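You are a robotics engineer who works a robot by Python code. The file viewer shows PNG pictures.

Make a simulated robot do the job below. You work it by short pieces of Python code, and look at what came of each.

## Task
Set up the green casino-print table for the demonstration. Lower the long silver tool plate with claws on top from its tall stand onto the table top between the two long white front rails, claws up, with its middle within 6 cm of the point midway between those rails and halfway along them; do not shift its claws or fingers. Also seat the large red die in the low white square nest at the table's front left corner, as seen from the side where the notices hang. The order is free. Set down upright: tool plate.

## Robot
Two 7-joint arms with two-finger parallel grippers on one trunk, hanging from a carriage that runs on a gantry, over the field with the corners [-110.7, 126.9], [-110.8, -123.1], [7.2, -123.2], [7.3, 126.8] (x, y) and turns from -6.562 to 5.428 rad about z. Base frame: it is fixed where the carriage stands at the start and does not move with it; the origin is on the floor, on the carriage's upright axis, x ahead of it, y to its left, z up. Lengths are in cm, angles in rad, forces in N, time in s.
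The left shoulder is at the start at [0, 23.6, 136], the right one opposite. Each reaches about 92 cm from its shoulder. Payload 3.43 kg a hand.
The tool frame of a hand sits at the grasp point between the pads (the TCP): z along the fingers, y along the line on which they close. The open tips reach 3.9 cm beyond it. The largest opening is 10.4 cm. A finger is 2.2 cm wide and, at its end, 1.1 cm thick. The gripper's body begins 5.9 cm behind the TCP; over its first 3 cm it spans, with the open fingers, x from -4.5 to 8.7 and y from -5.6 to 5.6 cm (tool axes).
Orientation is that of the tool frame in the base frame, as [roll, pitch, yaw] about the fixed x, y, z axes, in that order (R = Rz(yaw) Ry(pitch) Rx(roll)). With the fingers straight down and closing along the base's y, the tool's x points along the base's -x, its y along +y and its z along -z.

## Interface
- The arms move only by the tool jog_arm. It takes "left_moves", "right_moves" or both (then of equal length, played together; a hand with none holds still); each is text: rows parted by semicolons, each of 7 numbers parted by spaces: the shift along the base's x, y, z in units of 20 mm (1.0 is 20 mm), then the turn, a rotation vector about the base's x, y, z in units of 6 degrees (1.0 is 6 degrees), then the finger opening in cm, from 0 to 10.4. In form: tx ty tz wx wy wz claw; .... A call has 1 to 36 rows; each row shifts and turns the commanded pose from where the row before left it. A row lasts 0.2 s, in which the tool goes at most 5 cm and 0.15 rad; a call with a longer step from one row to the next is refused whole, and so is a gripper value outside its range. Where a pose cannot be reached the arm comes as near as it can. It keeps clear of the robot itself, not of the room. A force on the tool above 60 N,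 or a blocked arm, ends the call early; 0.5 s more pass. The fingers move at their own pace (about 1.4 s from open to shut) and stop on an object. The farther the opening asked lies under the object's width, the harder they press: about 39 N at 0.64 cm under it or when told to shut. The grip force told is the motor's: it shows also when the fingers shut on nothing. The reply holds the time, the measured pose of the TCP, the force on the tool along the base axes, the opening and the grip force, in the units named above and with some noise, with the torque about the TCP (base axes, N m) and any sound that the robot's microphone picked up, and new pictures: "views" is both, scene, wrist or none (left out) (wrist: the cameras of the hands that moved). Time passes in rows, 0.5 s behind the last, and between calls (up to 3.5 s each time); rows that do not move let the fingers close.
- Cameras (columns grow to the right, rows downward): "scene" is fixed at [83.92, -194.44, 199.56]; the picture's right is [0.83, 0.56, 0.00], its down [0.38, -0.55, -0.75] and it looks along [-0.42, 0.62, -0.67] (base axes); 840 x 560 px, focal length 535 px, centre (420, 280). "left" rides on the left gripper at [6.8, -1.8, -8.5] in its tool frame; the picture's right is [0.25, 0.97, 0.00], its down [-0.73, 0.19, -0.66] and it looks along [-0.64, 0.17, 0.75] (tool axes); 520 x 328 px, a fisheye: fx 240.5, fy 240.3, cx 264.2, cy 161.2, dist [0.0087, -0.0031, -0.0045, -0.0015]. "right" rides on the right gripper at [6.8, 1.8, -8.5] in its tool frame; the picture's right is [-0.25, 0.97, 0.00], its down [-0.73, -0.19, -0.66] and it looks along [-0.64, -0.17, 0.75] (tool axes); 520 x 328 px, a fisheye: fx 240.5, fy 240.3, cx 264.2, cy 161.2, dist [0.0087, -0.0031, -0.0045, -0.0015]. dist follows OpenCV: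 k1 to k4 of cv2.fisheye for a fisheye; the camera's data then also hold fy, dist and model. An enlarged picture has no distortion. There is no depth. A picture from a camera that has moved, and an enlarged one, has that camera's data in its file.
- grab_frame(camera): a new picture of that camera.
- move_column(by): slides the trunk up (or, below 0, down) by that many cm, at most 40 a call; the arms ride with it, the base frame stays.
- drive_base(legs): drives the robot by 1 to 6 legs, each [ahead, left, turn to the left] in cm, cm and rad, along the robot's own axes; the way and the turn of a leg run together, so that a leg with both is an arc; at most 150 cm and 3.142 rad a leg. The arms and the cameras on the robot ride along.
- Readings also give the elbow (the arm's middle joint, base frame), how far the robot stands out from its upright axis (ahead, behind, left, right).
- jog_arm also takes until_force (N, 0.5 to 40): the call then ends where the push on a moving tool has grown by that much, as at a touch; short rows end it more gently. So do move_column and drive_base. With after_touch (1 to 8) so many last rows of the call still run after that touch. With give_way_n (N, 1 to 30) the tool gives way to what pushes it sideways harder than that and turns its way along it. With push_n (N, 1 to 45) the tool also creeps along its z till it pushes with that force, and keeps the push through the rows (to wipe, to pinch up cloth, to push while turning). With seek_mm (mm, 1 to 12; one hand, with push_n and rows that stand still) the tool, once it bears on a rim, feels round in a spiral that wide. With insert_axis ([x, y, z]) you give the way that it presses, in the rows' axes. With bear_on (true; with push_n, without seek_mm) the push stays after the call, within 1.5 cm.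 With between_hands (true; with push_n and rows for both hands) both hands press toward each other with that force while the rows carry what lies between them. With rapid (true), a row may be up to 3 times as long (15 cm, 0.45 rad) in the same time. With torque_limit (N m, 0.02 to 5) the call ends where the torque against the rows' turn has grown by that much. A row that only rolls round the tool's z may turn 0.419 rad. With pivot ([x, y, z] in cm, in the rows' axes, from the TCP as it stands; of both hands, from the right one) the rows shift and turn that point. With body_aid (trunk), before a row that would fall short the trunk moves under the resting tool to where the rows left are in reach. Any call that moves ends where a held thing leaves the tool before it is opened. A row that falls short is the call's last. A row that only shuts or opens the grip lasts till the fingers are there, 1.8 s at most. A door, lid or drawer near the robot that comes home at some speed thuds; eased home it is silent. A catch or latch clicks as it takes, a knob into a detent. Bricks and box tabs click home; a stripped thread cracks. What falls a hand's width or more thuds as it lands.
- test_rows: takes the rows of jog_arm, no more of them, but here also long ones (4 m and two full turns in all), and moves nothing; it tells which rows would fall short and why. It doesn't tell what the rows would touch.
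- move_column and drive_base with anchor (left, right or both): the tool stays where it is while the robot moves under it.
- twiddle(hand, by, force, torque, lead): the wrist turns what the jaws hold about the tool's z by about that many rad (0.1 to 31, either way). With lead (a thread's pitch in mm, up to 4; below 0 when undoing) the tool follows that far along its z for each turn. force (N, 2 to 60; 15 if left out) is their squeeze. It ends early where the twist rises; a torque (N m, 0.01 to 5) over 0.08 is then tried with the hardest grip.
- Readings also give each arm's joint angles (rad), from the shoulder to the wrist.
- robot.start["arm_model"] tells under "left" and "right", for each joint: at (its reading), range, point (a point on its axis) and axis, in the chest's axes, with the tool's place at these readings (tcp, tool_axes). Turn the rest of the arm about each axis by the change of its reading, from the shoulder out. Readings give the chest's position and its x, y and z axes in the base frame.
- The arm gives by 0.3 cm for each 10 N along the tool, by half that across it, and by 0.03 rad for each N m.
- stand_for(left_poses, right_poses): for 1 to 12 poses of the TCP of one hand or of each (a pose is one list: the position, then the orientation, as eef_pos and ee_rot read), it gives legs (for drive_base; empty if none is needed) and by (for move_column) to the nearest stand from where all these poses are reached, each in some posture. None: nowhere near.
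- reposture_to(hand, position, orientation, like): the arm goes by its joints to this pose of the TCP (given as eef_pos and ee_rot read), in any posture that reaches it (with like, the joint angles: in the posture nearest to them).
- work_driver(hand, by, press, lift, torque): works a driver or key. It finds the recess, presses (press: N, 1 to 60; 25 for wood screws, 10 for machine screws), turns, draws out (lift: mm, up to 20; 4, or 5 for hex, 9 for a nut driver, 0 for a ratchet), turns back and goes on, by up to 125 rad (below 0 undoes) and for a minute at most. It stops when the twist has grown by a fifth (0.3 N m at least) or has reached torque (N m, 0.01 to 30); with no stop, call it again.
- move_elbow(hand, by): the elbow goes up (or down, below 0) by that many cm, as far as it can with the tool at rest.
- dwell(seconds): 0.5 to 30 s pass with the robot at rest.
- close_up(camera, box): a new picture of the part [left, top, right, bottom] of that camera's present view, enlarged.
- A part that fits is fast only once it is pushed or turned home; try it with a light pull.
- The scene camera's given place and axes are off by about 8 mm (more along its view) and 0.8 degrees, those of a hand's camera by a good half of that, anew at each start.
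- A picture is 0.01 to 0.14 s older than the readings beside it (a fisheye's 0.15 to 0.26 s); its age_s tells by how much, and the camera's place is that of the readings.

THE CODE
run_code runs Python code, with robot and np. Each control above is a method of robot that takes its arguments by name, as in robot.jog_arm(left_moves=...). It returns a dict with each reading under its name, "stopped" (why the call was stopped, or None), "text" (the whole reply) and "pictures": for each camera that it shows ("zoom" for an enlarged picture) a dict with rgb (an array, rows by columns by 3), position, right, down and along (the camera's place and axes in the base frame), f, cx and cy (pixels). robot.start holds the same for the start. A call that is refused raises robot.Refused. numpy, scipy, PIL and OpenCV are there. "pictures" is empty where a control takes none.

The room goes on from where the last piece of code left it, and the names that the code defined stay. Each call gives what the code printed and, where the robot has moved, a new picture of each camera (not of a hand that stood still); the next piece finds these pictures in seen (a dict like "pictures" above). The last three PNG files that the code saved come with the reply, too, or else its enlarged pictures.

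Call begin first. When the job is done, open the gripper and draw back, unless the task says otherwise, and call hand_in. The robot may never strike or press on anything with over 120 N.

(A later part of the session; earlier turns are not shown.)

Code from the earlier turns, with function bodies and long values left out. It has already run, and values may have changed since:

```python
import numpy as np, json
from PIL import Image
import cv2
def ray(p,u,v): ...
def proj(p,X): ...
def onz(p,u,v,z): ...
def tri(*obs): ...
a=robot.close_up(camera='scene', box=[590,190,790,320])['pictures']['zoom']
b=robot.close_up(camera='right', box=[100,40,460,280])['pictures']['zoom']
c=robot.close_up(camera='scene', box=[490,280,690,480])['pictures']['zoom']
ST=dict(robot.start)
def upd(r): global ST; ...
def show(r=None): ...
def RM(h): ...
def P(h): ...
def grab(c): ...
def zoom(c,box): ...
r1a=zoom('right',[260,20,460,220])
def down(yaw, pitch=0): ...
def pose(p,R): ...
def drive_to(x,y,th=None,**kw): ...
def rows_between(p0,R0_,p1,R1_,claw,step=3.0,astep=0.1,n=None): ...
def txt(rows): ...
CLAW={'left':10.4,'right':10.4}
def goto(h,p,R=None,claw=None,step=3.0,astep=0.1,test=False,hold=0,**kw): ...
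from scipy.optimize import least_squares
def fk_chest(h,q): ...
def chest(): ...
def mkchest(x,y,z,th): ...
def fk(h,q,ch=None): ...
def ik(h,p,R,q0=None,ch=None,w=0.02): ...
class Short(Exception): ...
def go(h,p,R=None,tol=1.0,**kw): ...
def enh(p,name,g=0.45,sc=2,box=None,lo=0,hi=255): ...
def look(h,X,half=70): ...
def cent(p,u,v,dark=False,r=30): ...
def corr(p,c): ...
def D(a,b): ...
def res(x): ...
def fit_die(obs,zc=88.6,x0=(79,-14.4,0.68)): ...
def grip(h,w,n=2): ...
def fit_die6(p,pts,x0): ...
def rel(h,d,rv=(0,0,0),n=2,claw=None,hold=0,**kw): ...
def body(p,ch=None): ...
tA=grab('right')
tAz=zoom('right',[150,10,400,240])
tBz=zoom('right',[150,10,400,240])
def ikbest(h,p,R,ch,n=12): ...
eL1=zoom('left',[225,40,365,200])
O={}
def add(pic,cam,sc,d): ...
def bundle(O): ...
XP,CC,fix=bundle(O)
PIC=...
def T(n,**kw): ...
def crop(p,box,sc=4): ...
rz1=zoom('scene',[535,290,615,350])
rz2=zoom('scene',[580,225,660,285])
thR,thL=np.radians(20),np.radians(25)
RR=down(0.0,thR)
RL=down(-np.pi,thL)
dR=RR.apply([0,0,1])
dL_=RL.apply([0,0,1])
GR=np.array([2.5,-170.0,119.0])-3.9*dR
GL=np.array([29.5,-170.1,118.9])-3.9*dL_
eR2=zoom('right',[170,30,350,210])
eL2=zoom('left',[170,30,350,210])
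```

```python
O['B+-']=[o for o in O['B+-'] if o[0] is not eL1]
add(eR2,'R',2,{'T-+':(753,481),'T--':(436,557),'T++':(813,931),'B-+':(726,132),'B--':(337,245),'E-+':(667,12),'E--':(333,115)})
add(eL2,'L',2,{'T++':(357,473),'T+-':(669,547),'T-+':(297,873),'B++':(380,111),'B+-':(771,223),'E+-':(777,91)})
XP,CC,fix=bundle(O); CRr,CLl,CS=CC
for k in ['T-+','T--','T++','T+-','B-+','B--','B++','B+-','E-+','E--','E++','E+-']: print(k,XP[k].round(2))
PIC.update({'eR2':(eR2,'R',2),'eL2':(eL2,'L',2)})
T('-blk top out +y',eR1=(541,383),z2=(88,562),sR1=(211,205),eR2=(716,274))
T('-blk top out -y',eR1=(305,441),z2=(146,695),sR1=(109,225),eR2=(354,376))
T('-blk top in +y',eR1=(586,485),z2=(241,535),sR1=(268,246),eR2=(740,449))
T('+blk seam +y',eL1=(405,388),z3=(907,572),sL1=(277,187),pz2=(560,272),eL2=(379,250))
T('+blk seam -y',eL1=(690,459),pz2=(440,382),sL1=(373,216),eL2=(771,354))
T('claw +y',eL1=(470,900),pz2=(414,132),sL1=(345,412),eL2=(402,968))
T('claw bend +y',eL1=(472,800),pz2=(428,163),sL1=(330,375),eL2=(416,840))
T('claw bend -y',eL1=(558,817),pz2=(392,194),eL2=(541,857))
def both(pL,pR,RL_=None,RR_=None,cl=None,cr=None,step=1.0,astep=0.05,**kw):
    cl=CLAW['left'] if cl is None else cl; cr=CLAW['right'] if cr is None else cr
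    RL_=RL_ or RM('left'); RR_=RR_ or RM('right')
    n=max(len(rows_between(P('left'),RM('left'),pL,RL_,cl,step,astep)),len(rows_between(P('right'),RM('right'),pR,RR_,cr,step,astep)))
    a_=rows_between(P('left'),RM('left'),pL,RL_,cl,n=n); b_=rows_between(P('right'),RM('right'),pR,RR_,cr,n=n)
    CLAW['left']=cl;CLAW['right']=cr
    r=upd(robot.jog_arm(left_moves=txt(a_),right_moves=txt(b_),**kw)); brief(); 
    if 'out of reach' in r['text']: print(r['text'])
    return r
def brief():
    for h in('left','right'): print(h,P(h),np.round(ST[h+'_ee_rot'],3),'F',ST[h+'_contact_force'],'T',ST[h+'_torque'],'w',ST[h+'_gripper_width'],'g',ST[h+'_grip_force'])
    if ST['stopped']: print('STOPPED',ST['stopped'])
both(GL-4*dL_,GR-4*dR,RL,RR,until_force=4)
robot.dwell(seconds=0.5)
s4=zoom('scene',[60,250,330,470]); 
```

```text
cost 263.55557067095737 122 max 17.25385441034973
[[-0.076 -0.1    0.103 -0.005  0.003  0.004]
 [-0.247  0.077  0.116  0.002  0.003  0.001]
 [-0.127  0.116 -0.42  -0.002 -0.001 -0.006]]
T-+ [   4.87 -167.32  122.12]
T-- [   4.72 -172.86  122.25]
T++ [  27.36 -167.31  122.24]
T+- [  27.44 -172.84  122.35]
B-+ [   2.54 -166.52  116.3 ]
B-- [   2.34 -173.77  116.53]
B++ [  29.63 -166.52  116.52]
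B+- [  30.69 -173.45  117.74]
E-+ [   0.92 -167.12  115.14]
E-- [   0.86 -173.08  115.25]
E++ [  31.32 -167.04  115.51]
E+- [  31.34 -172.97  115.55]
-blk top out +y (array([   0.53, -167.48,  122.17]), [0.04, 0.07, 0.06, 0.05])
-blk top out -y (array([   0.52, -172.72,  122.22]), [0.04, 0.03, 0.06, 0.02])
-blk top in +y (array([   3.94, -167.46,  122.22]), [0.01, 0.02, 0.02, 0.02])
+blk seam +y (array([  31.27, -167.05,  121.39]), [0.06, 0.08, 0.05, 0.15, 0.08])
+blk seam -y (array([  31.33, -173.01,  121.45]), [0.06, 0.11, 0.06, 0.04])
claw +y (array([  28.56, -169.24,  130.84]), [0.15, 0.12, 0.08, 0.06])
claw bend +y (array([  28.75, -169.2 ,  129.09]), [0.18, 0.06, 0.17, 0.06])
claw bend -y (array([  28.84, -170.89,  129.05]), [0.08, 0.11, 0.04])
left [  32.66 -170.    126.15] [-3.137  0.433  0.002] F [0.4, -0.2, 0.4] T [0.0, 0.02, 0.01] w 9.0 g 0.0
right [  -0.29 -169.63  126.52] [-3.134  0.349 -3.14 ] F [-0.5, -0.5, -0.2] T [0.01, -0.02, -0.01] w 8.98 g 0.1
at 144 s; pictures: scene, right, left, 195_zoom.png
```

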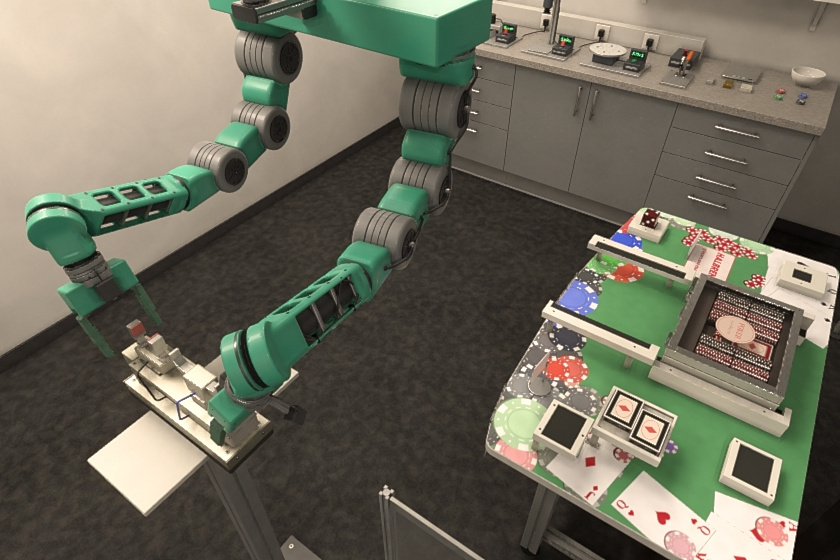

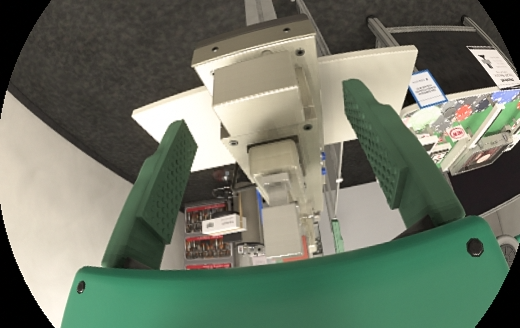

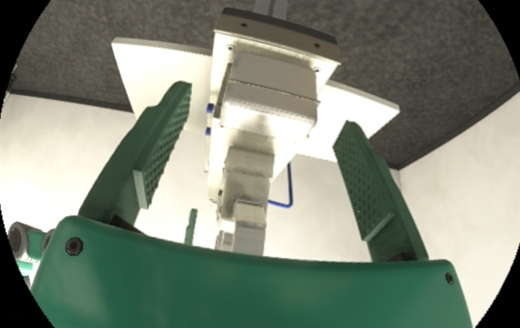

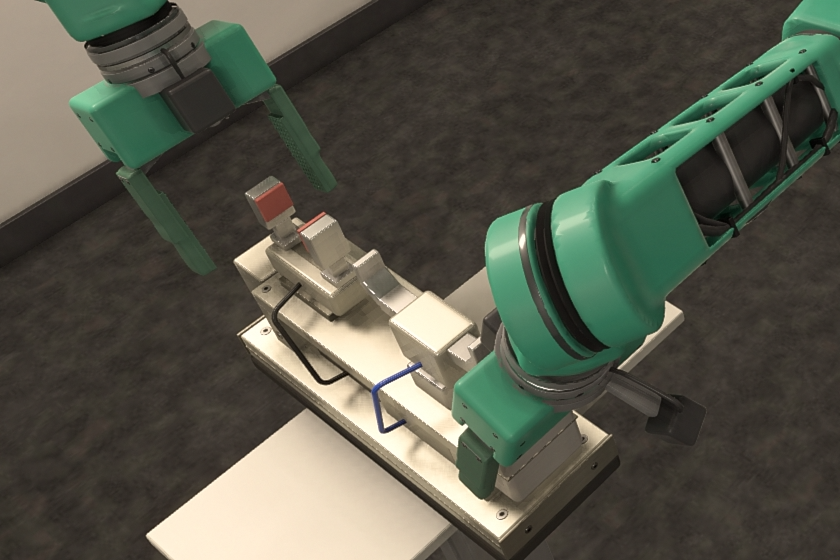

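```python
GR=np.array([2.4,-170.1,119.0])-3.9*dR; GL=np.array([29.6,-170.05,118.9])-3.9*dL_
both(GL-2*dL_,GR-2*dR,RL,RR,cl=8.0,cr=7.5,step=0.5,until_force=3)
both(GL,GR,RL,RR,step=0.4,until_force=3)
robot.dwell(seconds=0.5)
s5=zoom('scene',[60,250,330,470]); Image.fromarray(s5['rgb']).save('s5.png')
eR3=zoom('right',[160,20,370,230]); eL3=zoom('left',[160,20,370,230])
Image.fromarray(eR3['rgb']).resize((1040,1040),Image.BICUBIC).save('eR3.png')
Image.fromarray(eL3['rgb']).resize((1040,1040),Image.BICUBIC).save('eL3.png')
print(GL,GR)
```

```text
left [  32.06 -169.97  124.16] [ 3.141  0.44  -0.001] F [1.4, -0.9, -0.3] T [0.02, 0.0, 0.01] w 8.0 g 0.0
right [   0.52 -170.09  124.33] [3.139 0.346 3.14 ] F [-1.0, -0.5, -0.4] T [0.05, -0.01, 0.0] w 7.47 g 0.0
left [  31.21 -169.97  122.43] [ 3.141  0.441 -0.001] F [0.5, -1.2, -0.2] T [0.02, 0.01, 0.02] w 8.0 g 0.1
right [   1.04 -170.25  122.9 ] [ 3.138  0.349 -3.138] F [0.1, 0.7, -0.8] T [0.01, 0.04, 0.0] w 7.47 g 0.1
[  31.248 -170.05   122.435] [   1.066 -170.1    122.665]
at 147 s; pictures: scene, right, left, s5.png, eR3.png, eL3.png
```

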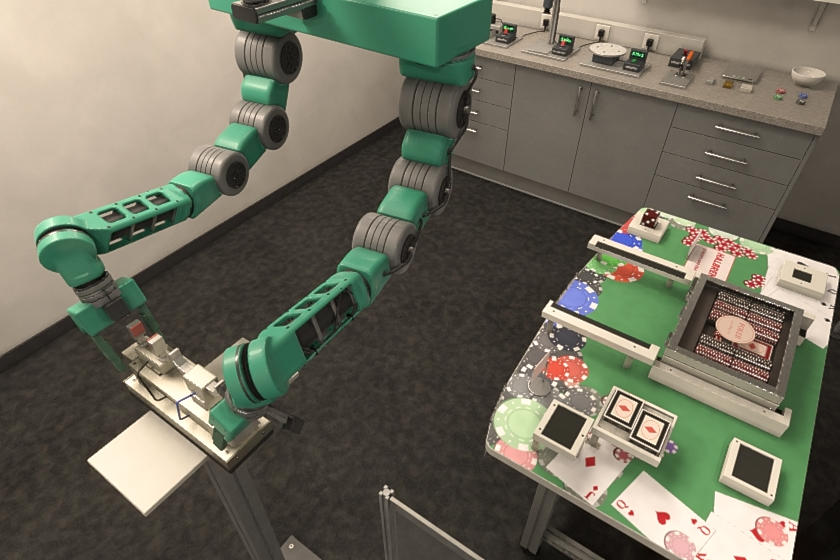

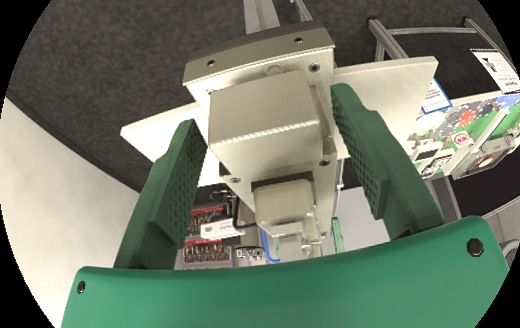

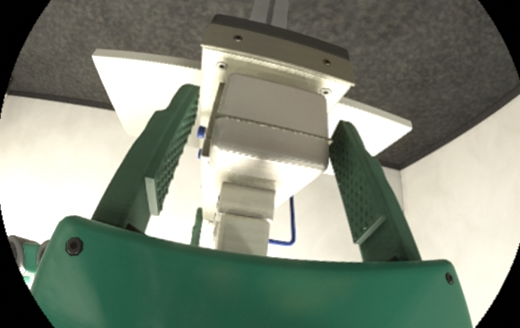

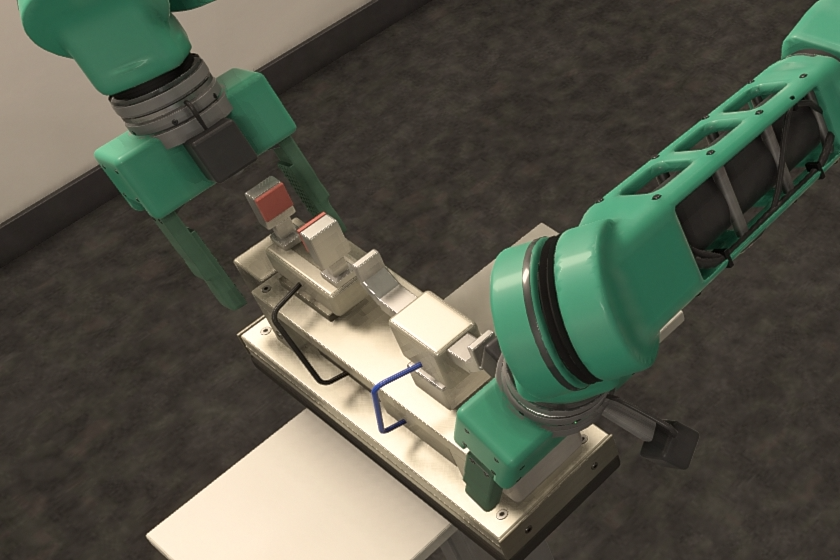

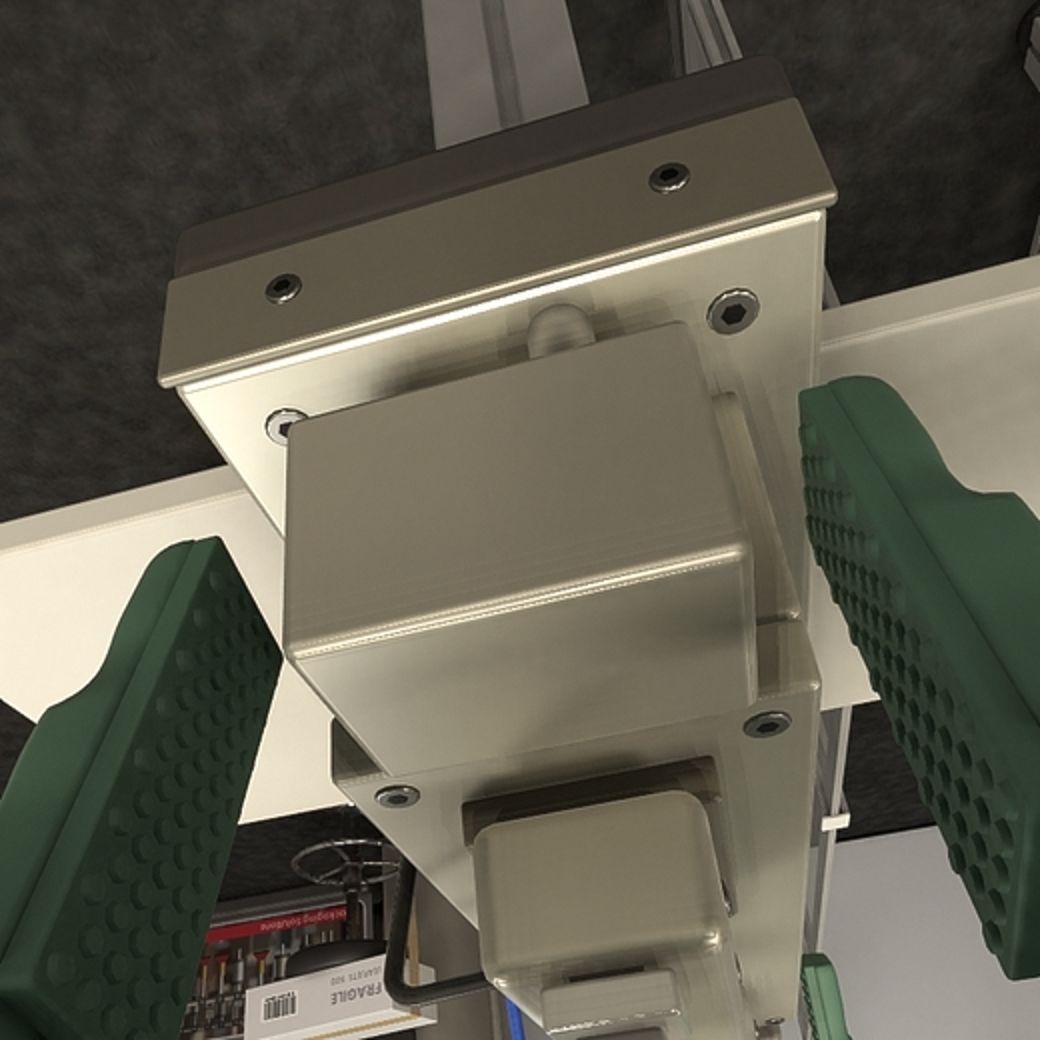

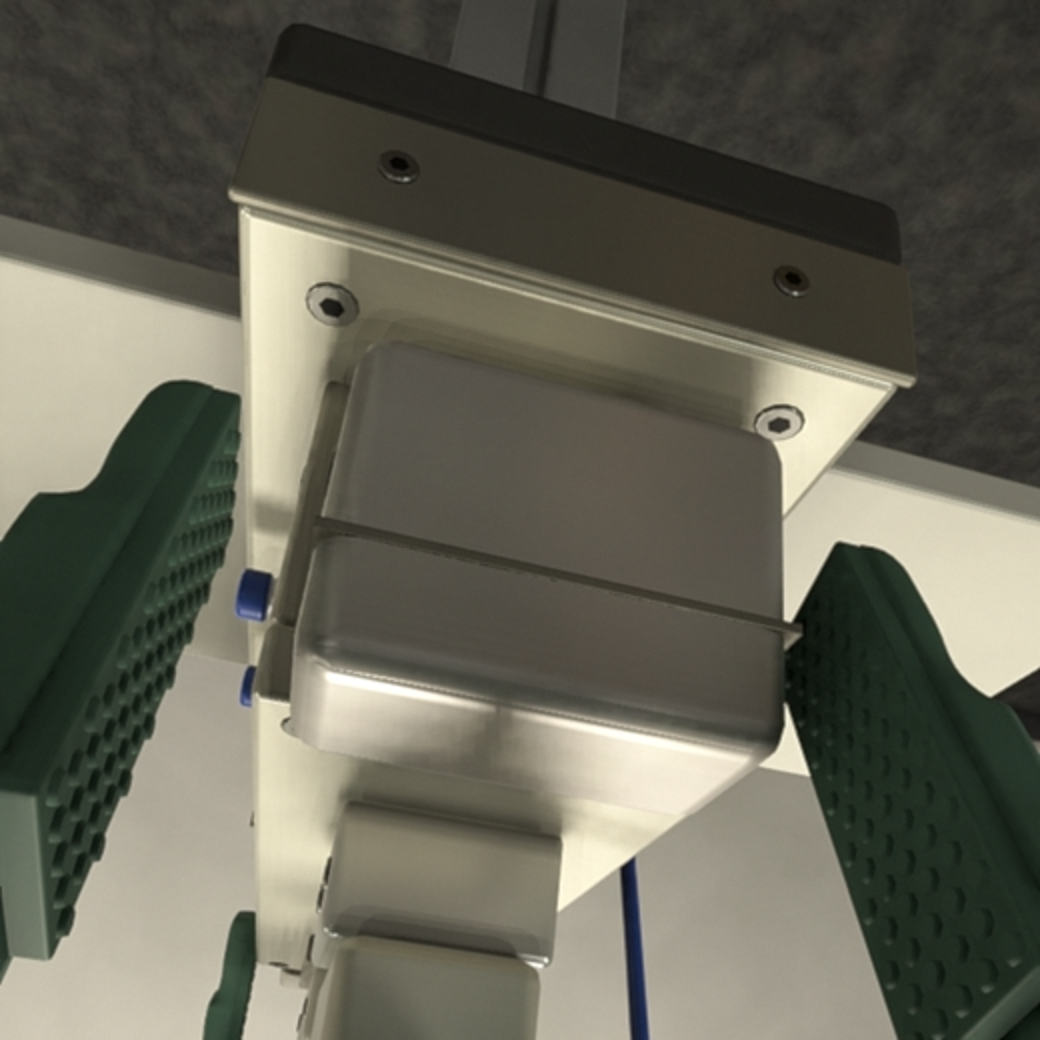

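```python
def ony(p,u,v,y):
    o,d=ray(p,u,v); return o+d*(y-o[1])/d[1]
def pnp_shift(p,cam,d,sc=2):
    q=corr(p,CC[{'R':0,'L':1,'S':2}[cam]])
    def f(x): return np.concatenate([proj(q,XP[k]+x)-np.array(uv)/sc for k,uv in d.items()])
    s=least_squares(f,np.zeros(3)); return s.x,np.abs(s.fun).max(),q
sh,e,qR=pnp_shift(eR3,'R',{'T-+':(767,724),'T--':(397,796),'B-+':(733,312),'E-+':(669,178),'E--':(283,288)}); print('R plate shift',sh,e)
sh,e,qL=pnp_shift(eL3,'L',{'B++':(332,304),'E++':(398,166),'E+-':(791,281)}); print('L plate shift',sh,e)
yR=P('right')[1]; yL=P('left')[1]
print('R tip corners',ony(qR,109,268.5,yR-3.74),ony(qR,141.5,327.5,yR-3.74),ony(qR,399.5,195,yR+3.74))
print('L tip corners',ony(qL,120,197,yL+4),ony(qL,418.5,271.5,yL-4))
s6=zoom('scene',[190,370,250,420]); s7=zoom('scene',[95,305,165,385])
```

```text
R plate shift [-0.1    0.022 -0.144] 0.9956358863794321
L plate shift [ 0.102 -0.221 -0.252] 1.7387048440190824
R tip corners [   0.946 -173.99   119.597] [   2.967 -173.99   120.251] [   0.07  -166.51   120.355]
L tip corners [  30.584 -165.97   119.001] [  31.108 -173.97   119.509]
at 147 s; pictures: 204_zoom.png, 205_zoom.png
```

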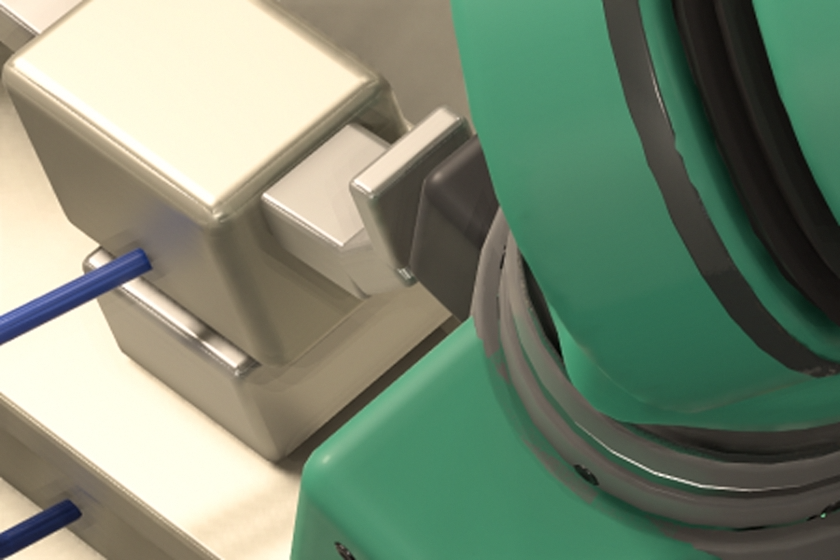

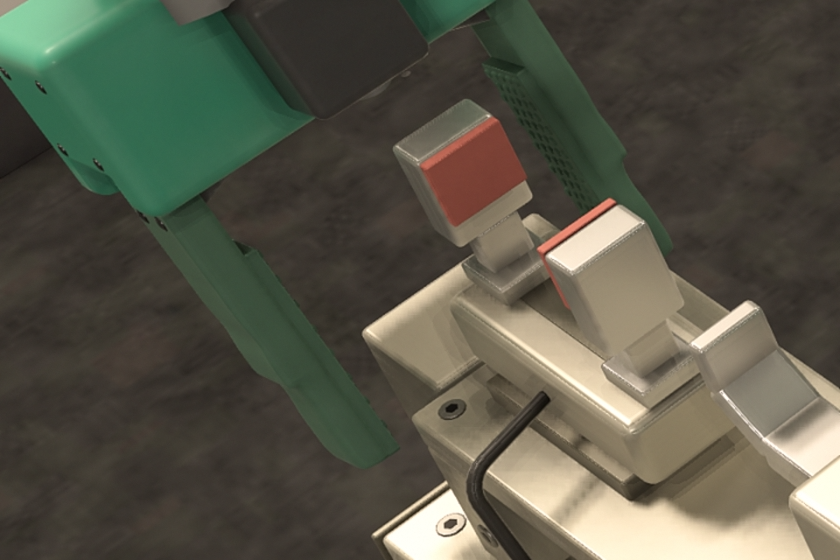

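```python
qS7=corr(s7,CS)
X,e=tri((qR,141.5,327.5),(qS7,398,451)); print(X,e,'tool frame',RM('right').inv().apply(X-P('right')))
print('check blk corner',proj(qS7,[0.52,-172.72,122.22]),'T--',proj(qS7,XP['T--']))
# tip outer corners in tool frame, assuming tool x=+1.1
for q,h,uv in [(qR,'right',(109,268.5)),(qR,'right',(399.5,195)),(qL,'left',(120,197)),(qL,'left',(418.5,271.5))]:
    o,d=ray(q,*uv); o=RM(h).inv().apply(o-P(h)); d=RM(h).inv().apply(d)
    print(h,[ (o+d*(z-o[2])/d[2]).round(2) for z in (3.0,3.9)])
```

```text
[   3.06 -173.88  120.2 ] [0.14, 0.14] tool frame [-0.963 -3.649  3.21 ]
check blk corner [348.047 334.291] T-- [436.269 406.823]
right [array([ 1.26, -3.72,  3.  ]), array([ 0.82, -4.16,  3.9 ])]
right [array([1.32, 3.91, 3.  ]), array([0.89, 4.07, 3.9 ])]
left [array([ 1.07, -3.94,  3.  ]), array([ 0.64, -4.09,  3.9 ])]
left [array([1.01, 4.16, 3.  ]), array([0.57, 4.64, 3.9 ])]
at 147 s; pictures: none, as the robot has not moved
```

```python
def rel2(dl,dr,n=2,cl=None,cr=None,hold=0,rl=(0,0,0),rr=(0,0,0),**kw):
    cl=CLAW['left'] if cl is None else cl; cr=CLAW['right'] if cr is None else cr
    CLAW['left']=cl;CLAW['right']=cr
    a_=[np.r_[np.array(dl,float)/n/2,np.degrees(rl)/n/6,cl]]*n+[np.r_[np.zeros(6),cl]]*hold
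    b_=[np.r_[np.array(dr,float)/n/2,np.degrees(rr)/n/6,cr]]*n+[np.r_[np.zeros(6),cr]]*hold
    r=upd(robot.jog_arm(left_moves=txt(a_),right_moves=txt(b_),**kw)); brief()
    if 'out of reach' in r['text'] or 'sound' in r['text']: print(r['text'])
    return r
Z=np.zeros(3)
rel2([0,-0.15,0],0.8*dR+[0,0.07,0],n=3,until_force=3)
rel2(Z,Z,cl=6.5,cr=5.85,n=2)
rel2(Z,Z,cl=0,cr=0,n=3,hold=2)
r=upd(robot.dwell(seconds=1)); brief()
```

```text
left [  31.37 -170.16  122.46] [ 3.138  0.44  -0.001] F [0.4, -0.2, -0.5] T [-0.03, 0.01, -0.02] w 8.0 g 0.1
right [   1.21 -170.22  122.12] [ 3.138  0.349 -3.138] F [0.1, 0.2, -0.2] T [-0.01, 0.02, 0.02] w 7.47 g 0.1
left [  31.35 -170.13  122.47] [ 3.13   0.435 -0.003] F [0.9, 0.9, -0.4] T [0.01, 0.01, 0.02] w 6.49 g 0.0
right [   1.21 -170.22  122.12] [ 3.138  0.349 -3.138] F [-0.5, 0.5, 0.1] T [0.0, -0.01, 0.02] w 5.81 g 0.0
left [  31.35 -170.13  122.46] [ 3.132  0.435 -0.003] F [0.0, 0.7, 0.0] T [0.02, 0.01, 0.0] w 6.03 g 38.5
right [   1.22 -170.17  122.09] [ 3.138  0.349 -3.14 ] F [0.5, 0.5, -0.2] T [0.02, 0.0, -0.01] w 5.41 g 38.5
left [  31.35 -170.13  122.46] [ 3.132  0.435 -0.003] F [-0.5, -0.5, -0.4] T [0.05, -0.03, -0.05] w 6.03 g 38.1
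right [   1.22 -170.17  122.09] [ 3.138  0.349 -3.14 ] F [0.2, 0.5, 0.0] T [0.0, -0.02, 0.0] w 5.41 g 38.4
at 153 s; pictures: scene, right, left
```

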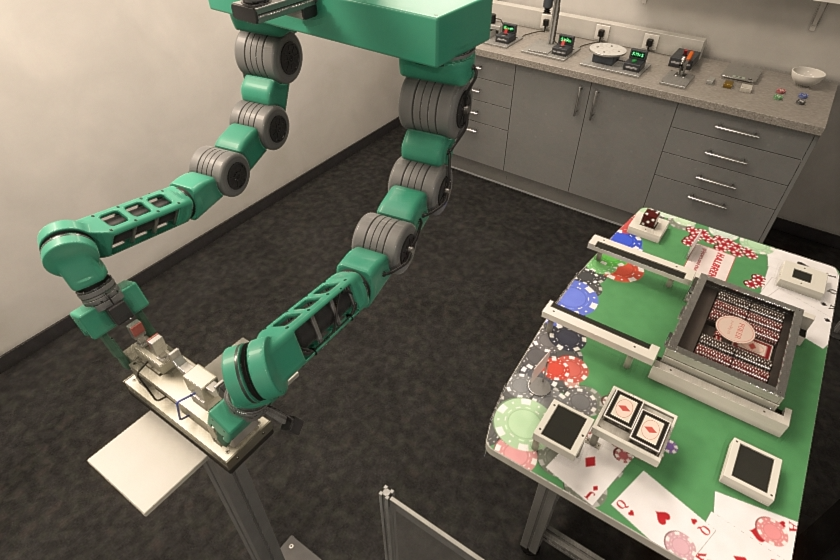

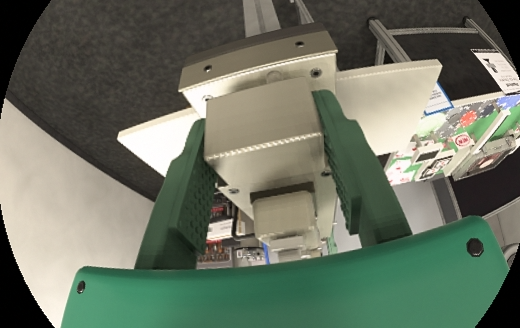

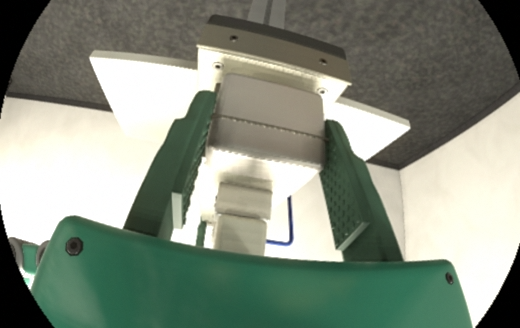

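```python
gR0=zoom('right',[160,20,370,230]); gL0=zoom('left',[160,20,370,230])
G0={'left':(P('left'),RM('left')),'right':(P('right'),RM('right'))}
rel2([0,0,0.7],[0,0,0.7],n=7,hold=2)
rel2([0,0,0.9],[0,0,0.9],n=6,hold=2)
r=upd(robot.dwell(seconds=2)); brief()
def slip():
    out={}
    for h,ref,box in (('right',gR0,(150,70,390,330)),('left',gL0,(130,30,440,380))):
        z=zoom(h,[160,20,370,230]); out[h]=z
        A=cv2.cvtColor(ref['rgb'],cv2.COLOR_RGB2GRAY).astype(np.float32);B=cv2.cvtColor(z['rgb'],cv2.COLOR_RGB2GRAY).astype(np.float32)
        res=[]
        for (u,v) in PTS[h]:
            t=A[v-14:v+14,u-14:u+14]; s_=B[max(0,v-44):v+44,u-44:u+44]
            m=cv2.matchTemplate(s_,t,cv2.TM_CCOEFF_NORMED); j,i=np.unravel_index(m.argmax(),m.shape)
            res.append((int(i-30),int(j+max(0,v-44)-(v-14)),round(float(m.max()),2)))
        print(h,'pixel shifts',res)
    return out
PTS={'right':[(338,98),(372,165),(138,155),(388,385),(195,422)],'left':[(190,85),(388,140),(158,155),(383,212)]}
o=slip()
Image.fromarray(np.vstack([np.hstack([gR0['rgb'],o['right']['rgb']]),np.hstack([gL0['rgb'],o['left']['rgb']])])).save('slip.png')
```

```text
left [  31.26 -170.14  122.58] [3.138 0.434 0.   ] F [2.1, -4.2, -10.2] T [-0.06, 0.0, 0.01] w 6.0 g 37.2
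right [   1.23 -170.18  122.08] [ 3.138  0.349 -3.138] F [-1.4, -0.8, -14.5] T [-0.13, -0.1, 0.05] w 5.41 g 37.9
left [  31.25 -169.98  123.74] [-3.14   0.437  0.003] F [2.8, -0.5, -16.5] T [0.04, -0.03, 0.12] w 6.0 g 37.4
right [   1.39 -170.    123.49] [ 3.136  0.344 -3.138] F [-1.9, 0.2, -16.9] T [-0.07, 0.09, 0.07] w 5.41 g 38.2
left [  31.36 -169.96  123.87] [3.141 0.433 0.003] F [2.6, -0.8, -17.0] T [0.12, -0.14, 0.05] w 6.0 g 38.0
right [   1.35 -170.02  123.53] [3.136 0.349 3.141] F [-2.9, 0.4, -16.5] T [-0.13, 0.02, 0.0] w 5.41 g 38.1
right pixel shifts [(0, 0, 0.98), (0, 0, 0.98), (0, 0, 0.99), (0, 0, 0.99), (0, 0, 0.98)]
left pixel shifts [(2, 0, 0.96), (1, 1, 0.97), (1, 0, 0.98), (1, 1, 0.98)]
at 159 s; pictures: scene, right, left, slip.png
```

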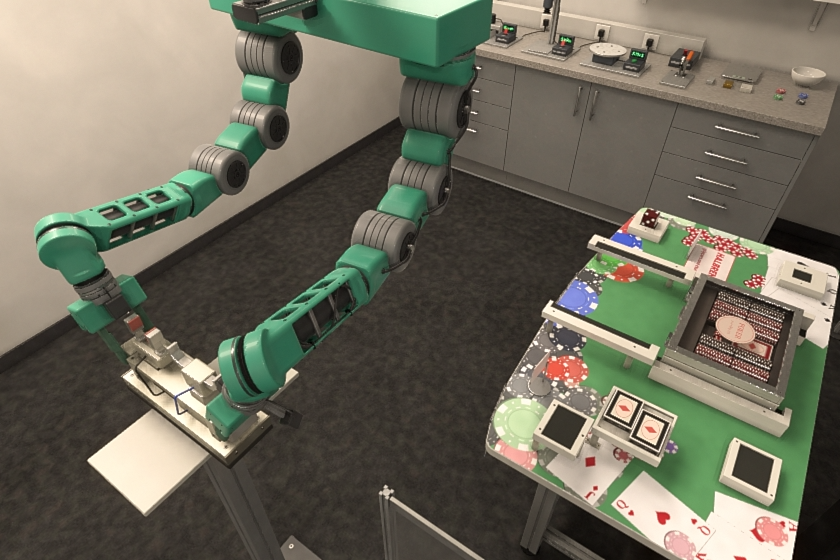

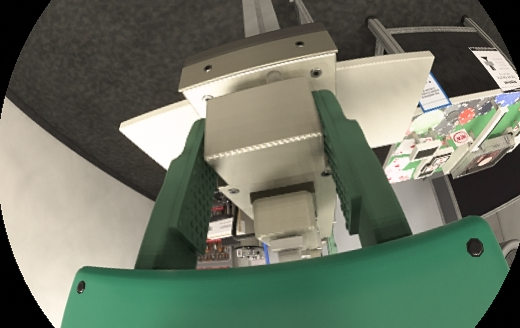

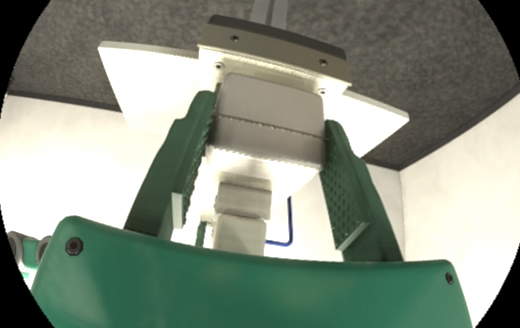

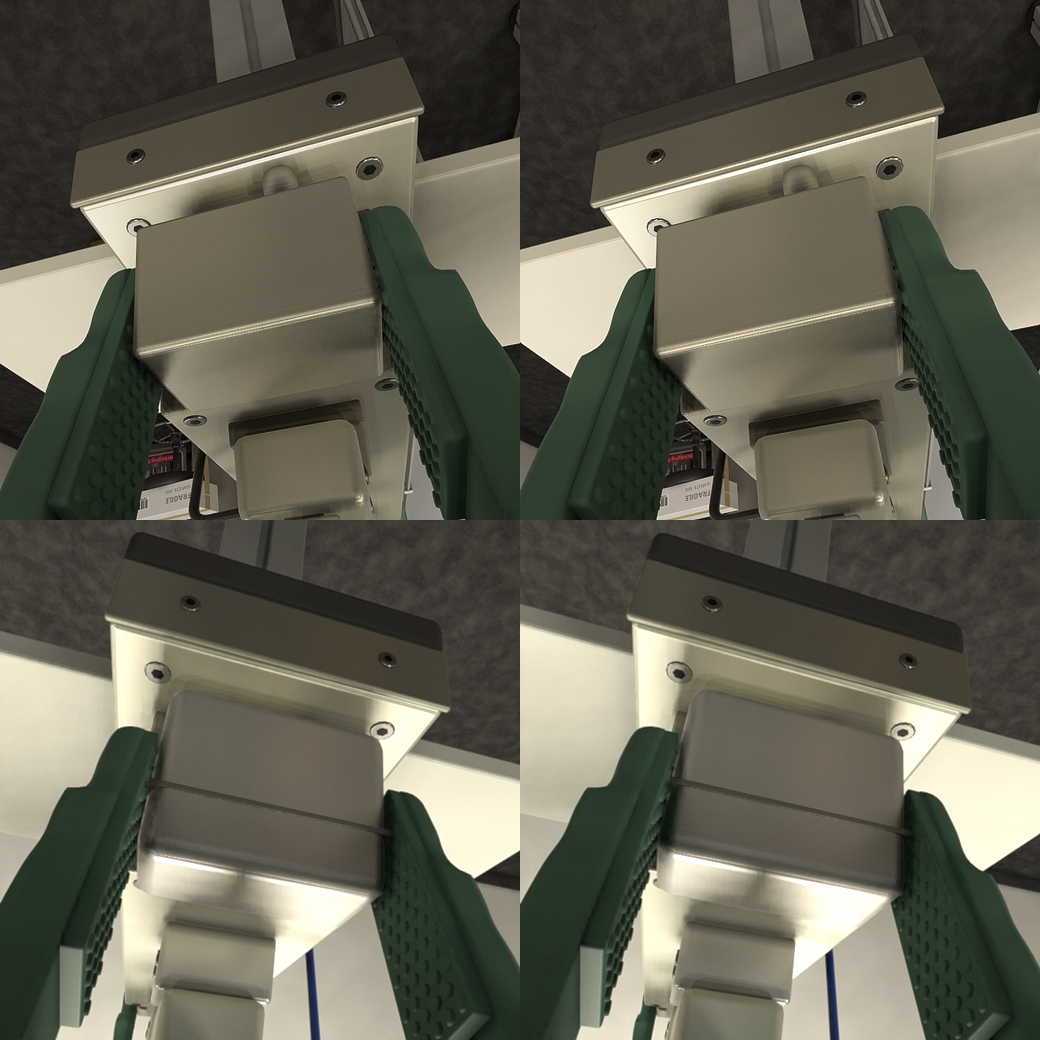

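```python
r=upd(robot.move_column(by=4,until_force=15)); brief()
r=upd(robot.drive_base(legs=[[-32,0,0]],until_force=15)); brief(); print(ST['robot x, y, heading'],ST['time_s'])
o=slip()
```

```text
left [  31.35 -170.09  127.98] [3.138 0.431 0.001] F [0.7, 0.6, -18.2] T [0.14, -0.14, 0.03] w 6.0 g 37.5
right [   1.29 -170.02  127.51] [3.136 0.349 3.141] F [-0.6, 0.0, -15.7] T [-0.09, -0.03, -0.03] w 5.41 g 37.9
left [  31.82 -137.86  127.93] [3.141 0.434 0.004] F [0.5, 0.0, -17.5] T [0.09, -0.26, -0.03] w 6.0 g 37.7
right [   1.76 -137.87  127.58] [ 3.139  0.349 -3.136] F [-0.3, -0.5, -15.3] T [-0.11, -0.04, -0.05] w 5.41 g 38.3
[5.83, -77.57, -1.577] 168.5
right pixel shifts [(0, 0, 0.95), (0, 0, 0.95), (0, 0, 0.98), (0, 0, 0.96), (0, 0, 0.77)]
left pixel shifts [(2, 0, 0.91), (1, 1, 0.94), (1, -1, 0.76), (1, 1, 0.9)]
at 168 s; pictures: scene, right, left, 221_zoom.png, 222_zoom.png
```

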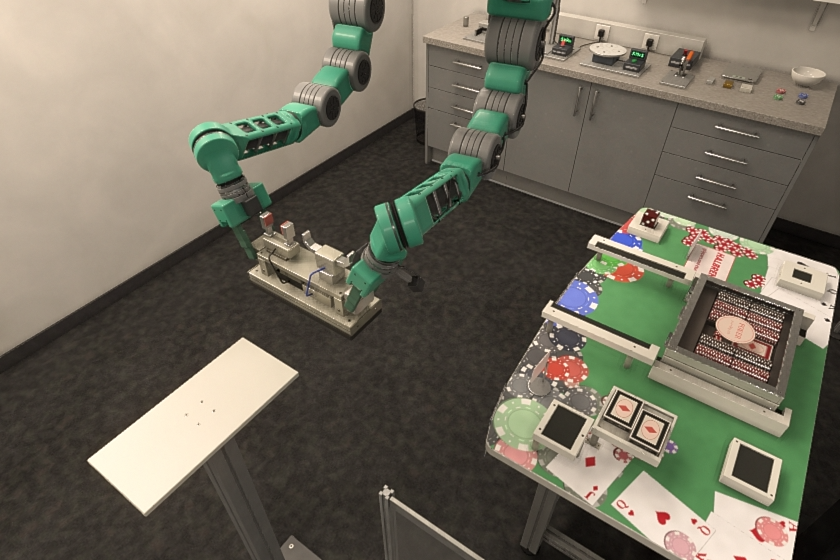

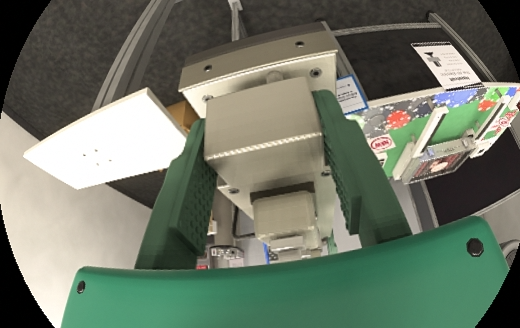

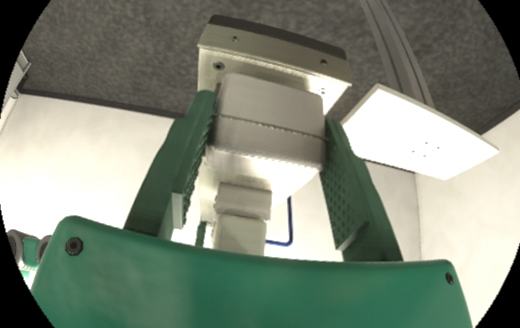

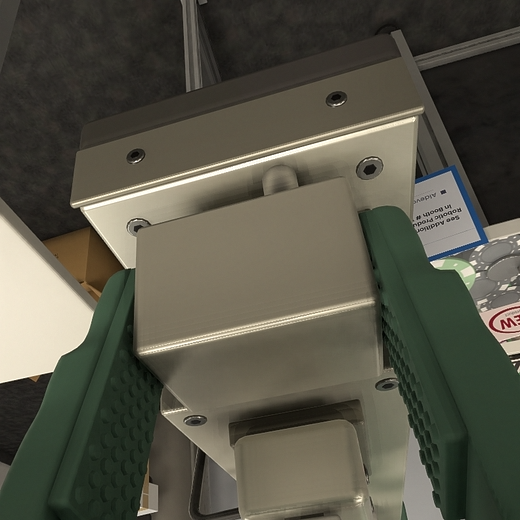

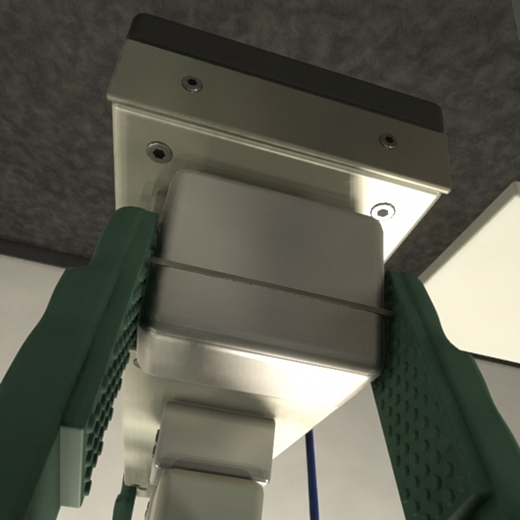

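```python
r=upd(robot.drive_base(legs=[[0,0,1.577]],until_force=20)); brief(); print(ST['robot x, y, heading'],ST['time_s'])
o=slip()
show()
```

```text
left [ 65.2  -49.61 127.83] [-3.141  0.433  1.622] F [0.3, -0.1, -16.9] T [0.2, 0.07, 0.03] w 6.0 g 37.9
right [ 66.64 -79.49 127.48] [ 3.138  0.349 -1.52 ] F [-0.7, 0.8, -15.7] T [0.0, -0.07, 0.0] w 5.41 g 38.5
[6.58, -77.7, 0.035] 181.7
right pixel shifts [(0, -1, 0.49), (0, 0, 0.87), (0, 0, 0.62), (0, 0, 0.95), (0, 0, 0.78)]
left pixel shifts [(1, 0, 0.52), (0, 1, 0.5), (-4, -2, 0.71), (1, 1, 0.84)]
left [ 65.2  -49.61 127.83] [-3.141  0.433  1.622] F [0.3, -0.1, -16.9] T [0.2, 0.07, 0.03] w 6.0 g 37.9 q [0.187, 0.456, 0.733, 0.623, 2.702, 2.367, 0.628] el [28.42, -49.1, 141.97]
right [ 66.64 -79.49 127.48] [ 3.138  0.349 -1.52 ] F [-0.7, 0.8, -15.7] T [0.0, -0.07, 0.0] w 5.41 g 38.5 q [-0.199, 0.531, 0.599, 0.7, 2.724, 2.183, 1.066] el [31.31, -95.6, 141.73]
base [6.58, -77.7, 0.035] trunk [-60.5, 3.5] chest [6.16, -77.63, 159.17] stopped None t 181.7
at 182 s; pictures: scene, right, left, 225_zoom.png, 226_zoom.png
```

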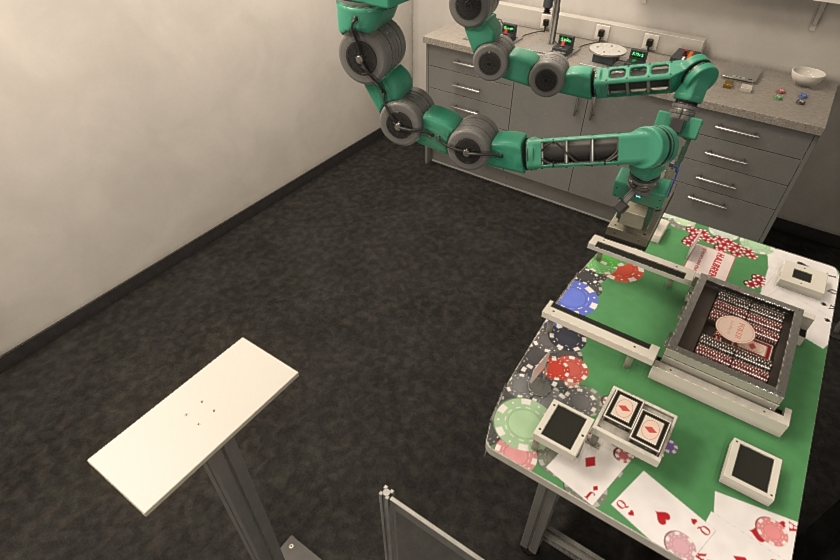

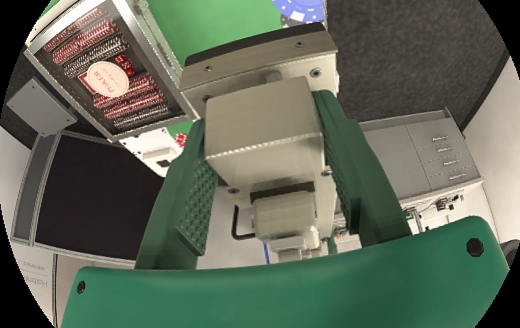

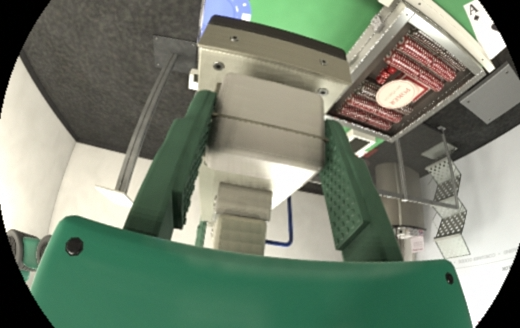

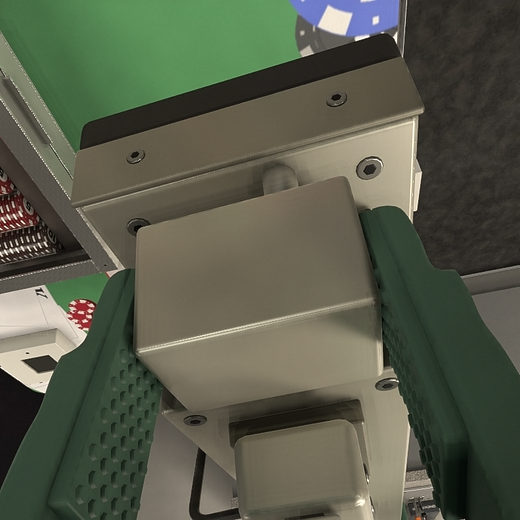

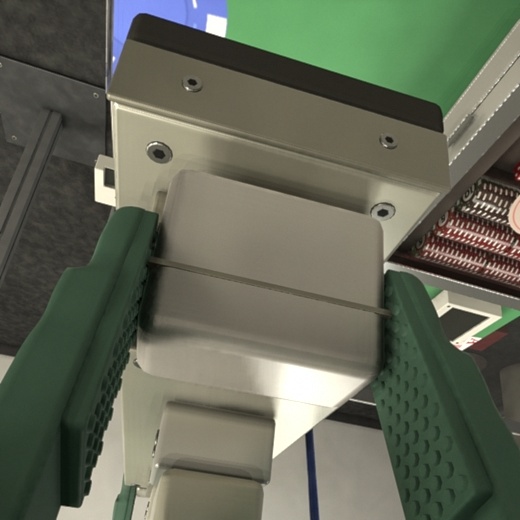

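```python
def plate():
    l,r_=P('left'),P('right'); m=(l+r_)/2; d=l-r_
    yaw=np.arctan2(-d[0],d[1]); roll=(d[2]-0.37)/30
    print('mid',m.round(2),'yaw',round(yaw,4),'roll',round(roll,4),'len',round(np.linalg.norm(d),2),'bottom z',round(m[2]-122.27+112.6,2))
    return m,yaw
r=upd(robot.drive_base(legs=[[0,0,-0.048]],until_force=20)); plate()
r=upd(robot.move_column(by=-20.5,until_force=10)); brief(); plate()
o=slip()
sv=zoom('scene',[520,200,740,380])
```

```text
mid [ 66.42 -67.23 127.71] yaw 0.003 roll 0.001 len 29.96 bottom z 118.04
left [ 66.36 -52.38 107.26] [3.141 0.438 1.575] F [-0.3, -0.8, -18.1] T [0.18, 0.05, 0.01] w 6.0 g 37.6
right [ 66.39 -82.4  106.85] [ 3.137  0.347 -1.566] F [0.4, 1.2, -17.0] T [-0.02, -0.08, -0.02] w 5.41 g 38.3
mid [ 66.38 -67.39 107.06] yaw 0.001 roll 0.0013 len 30.02 bottom z 97.38
right pixel shifts [(-2, -28, 0.43), (0, 0, 0.89), (2, -27, 0.39), (0, 0, 0.96), (1, -1, 0.58)]
left pixel shifts [(-1, -30, 0.45), (1, 1, 0.46), (-3, -2, 0.71), (1, 1, 0.84)]
at 196 s; pictures: scene, right, left, 230_zoom.png, 231_zoom.png, 232_zoom.png
```

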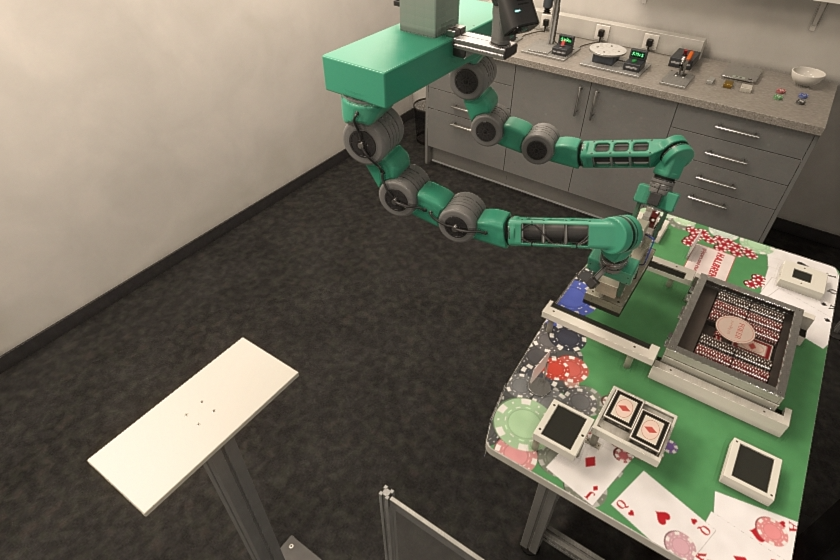

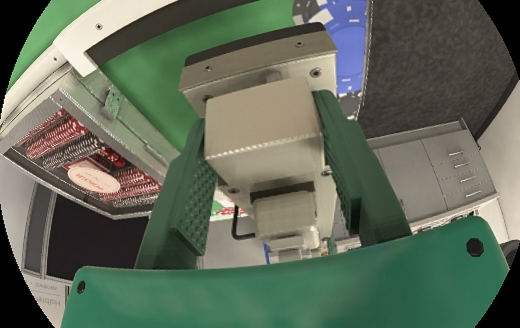

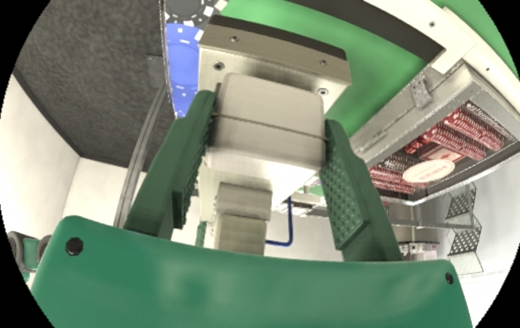

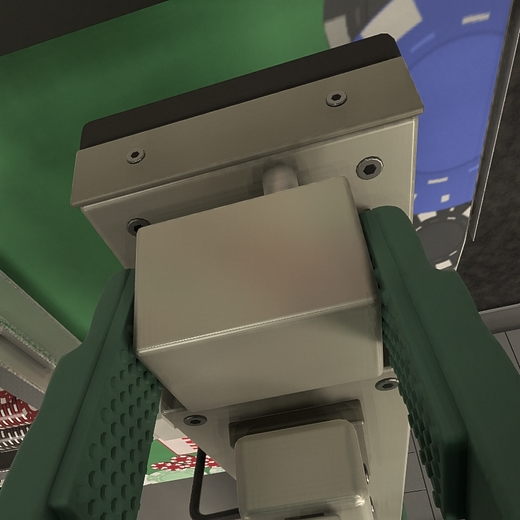

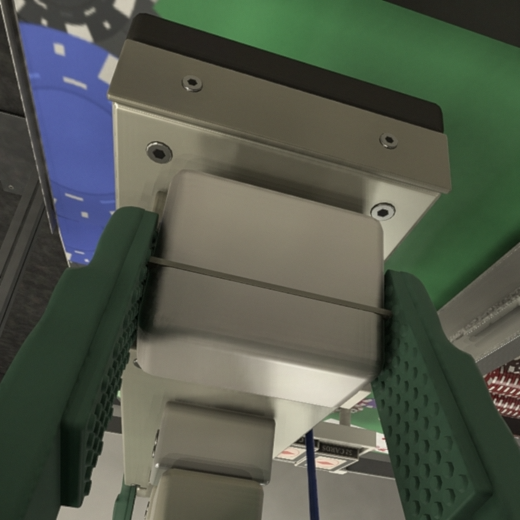

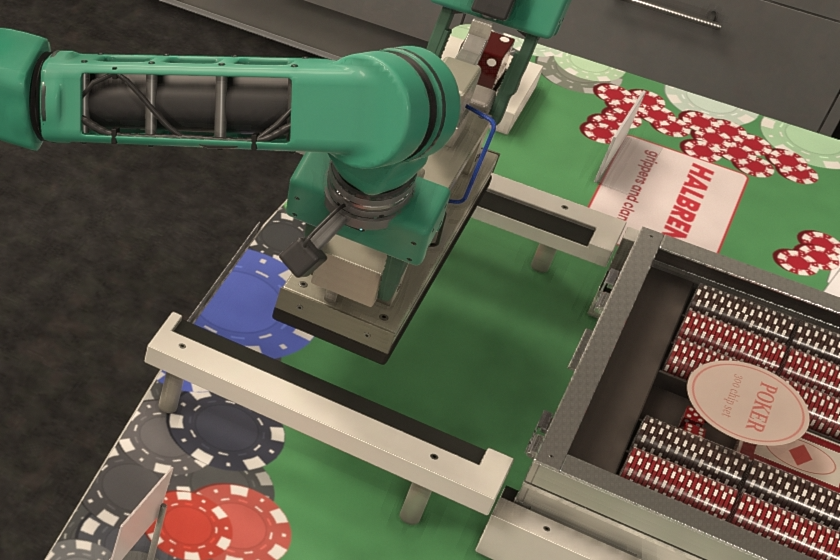

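```python
qc=corr(c,CS); print('sign base',onz(qc,278,300,86.4))
print('sign top +y',tri((qc,306,197),(corr(tA,CRr),*proj(corr(tA,CRr),[60,-99,97]))), 'ray',onz(qc,306,197,95),onz(qc,306,197,98),onz(qc,306,197,101))
rel2([1.0,0,0],[1.0,0,0],n=4)
r=upd(robot.move_column(by=-2.3,until_force=5)); brief(); plate()
hR=zoom('right',[80,0,340,120]); hL=zoom('left',[190,0,450,120])
Image.fromarray(hR['rgb']).resize((1040,1040),Image.BICUBIC).save('hR.png')
Image.fromarray(hL['rgb']).resize((1040,1040),Image.BICUBIC).save('hL.png')
print(hR['rgb'].shape)
```

```text
sign base [  61.654 -107.209   86.4  ]
sign top +y (array([  60.77, -100.92,   94.32]), [0.52, 0.52]) ray [  60.471 -101.815   95.   ] [  61.146 -104.479   98.   ] [  61.821 -107.143  101.   ]
left [ 67.24 -52.2  107.18] [3.141 0.438 1.575] F [-1.0, -2.0, -17.4] T [0.14, 0.07, 0.04] w 6.0 g 37.8
right [ 67.43 -82.25 106.82] [ 3.137  0.347 -1.566] F [0.1, 3.0, -17.6] T [-0.09, -0.05, -0.03] w 5.41 g 38.1
left [ 67.47 -52.23 104.92] [3.141 0.433 1.573] F [-0.9, -2.8, -17.6] T [0.15, 0.11, 0.0] w 6.0 g 37.0
right [ 67.37 -82.28 104.56] [ 3.136  0.348 -1.569] F [-0.1, 2.9, -16.5] T [-0.04, -0.08, -0.08] w 5.41 g 37.7
mid [ 67.42 -67.26 104.74] yaw -0.0033 roll -0.0003 len 30.05 bottom z 95.07
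(520, 520, 3)
at 200 s; pictures: scene, right, left, hR.png, hL.png
```

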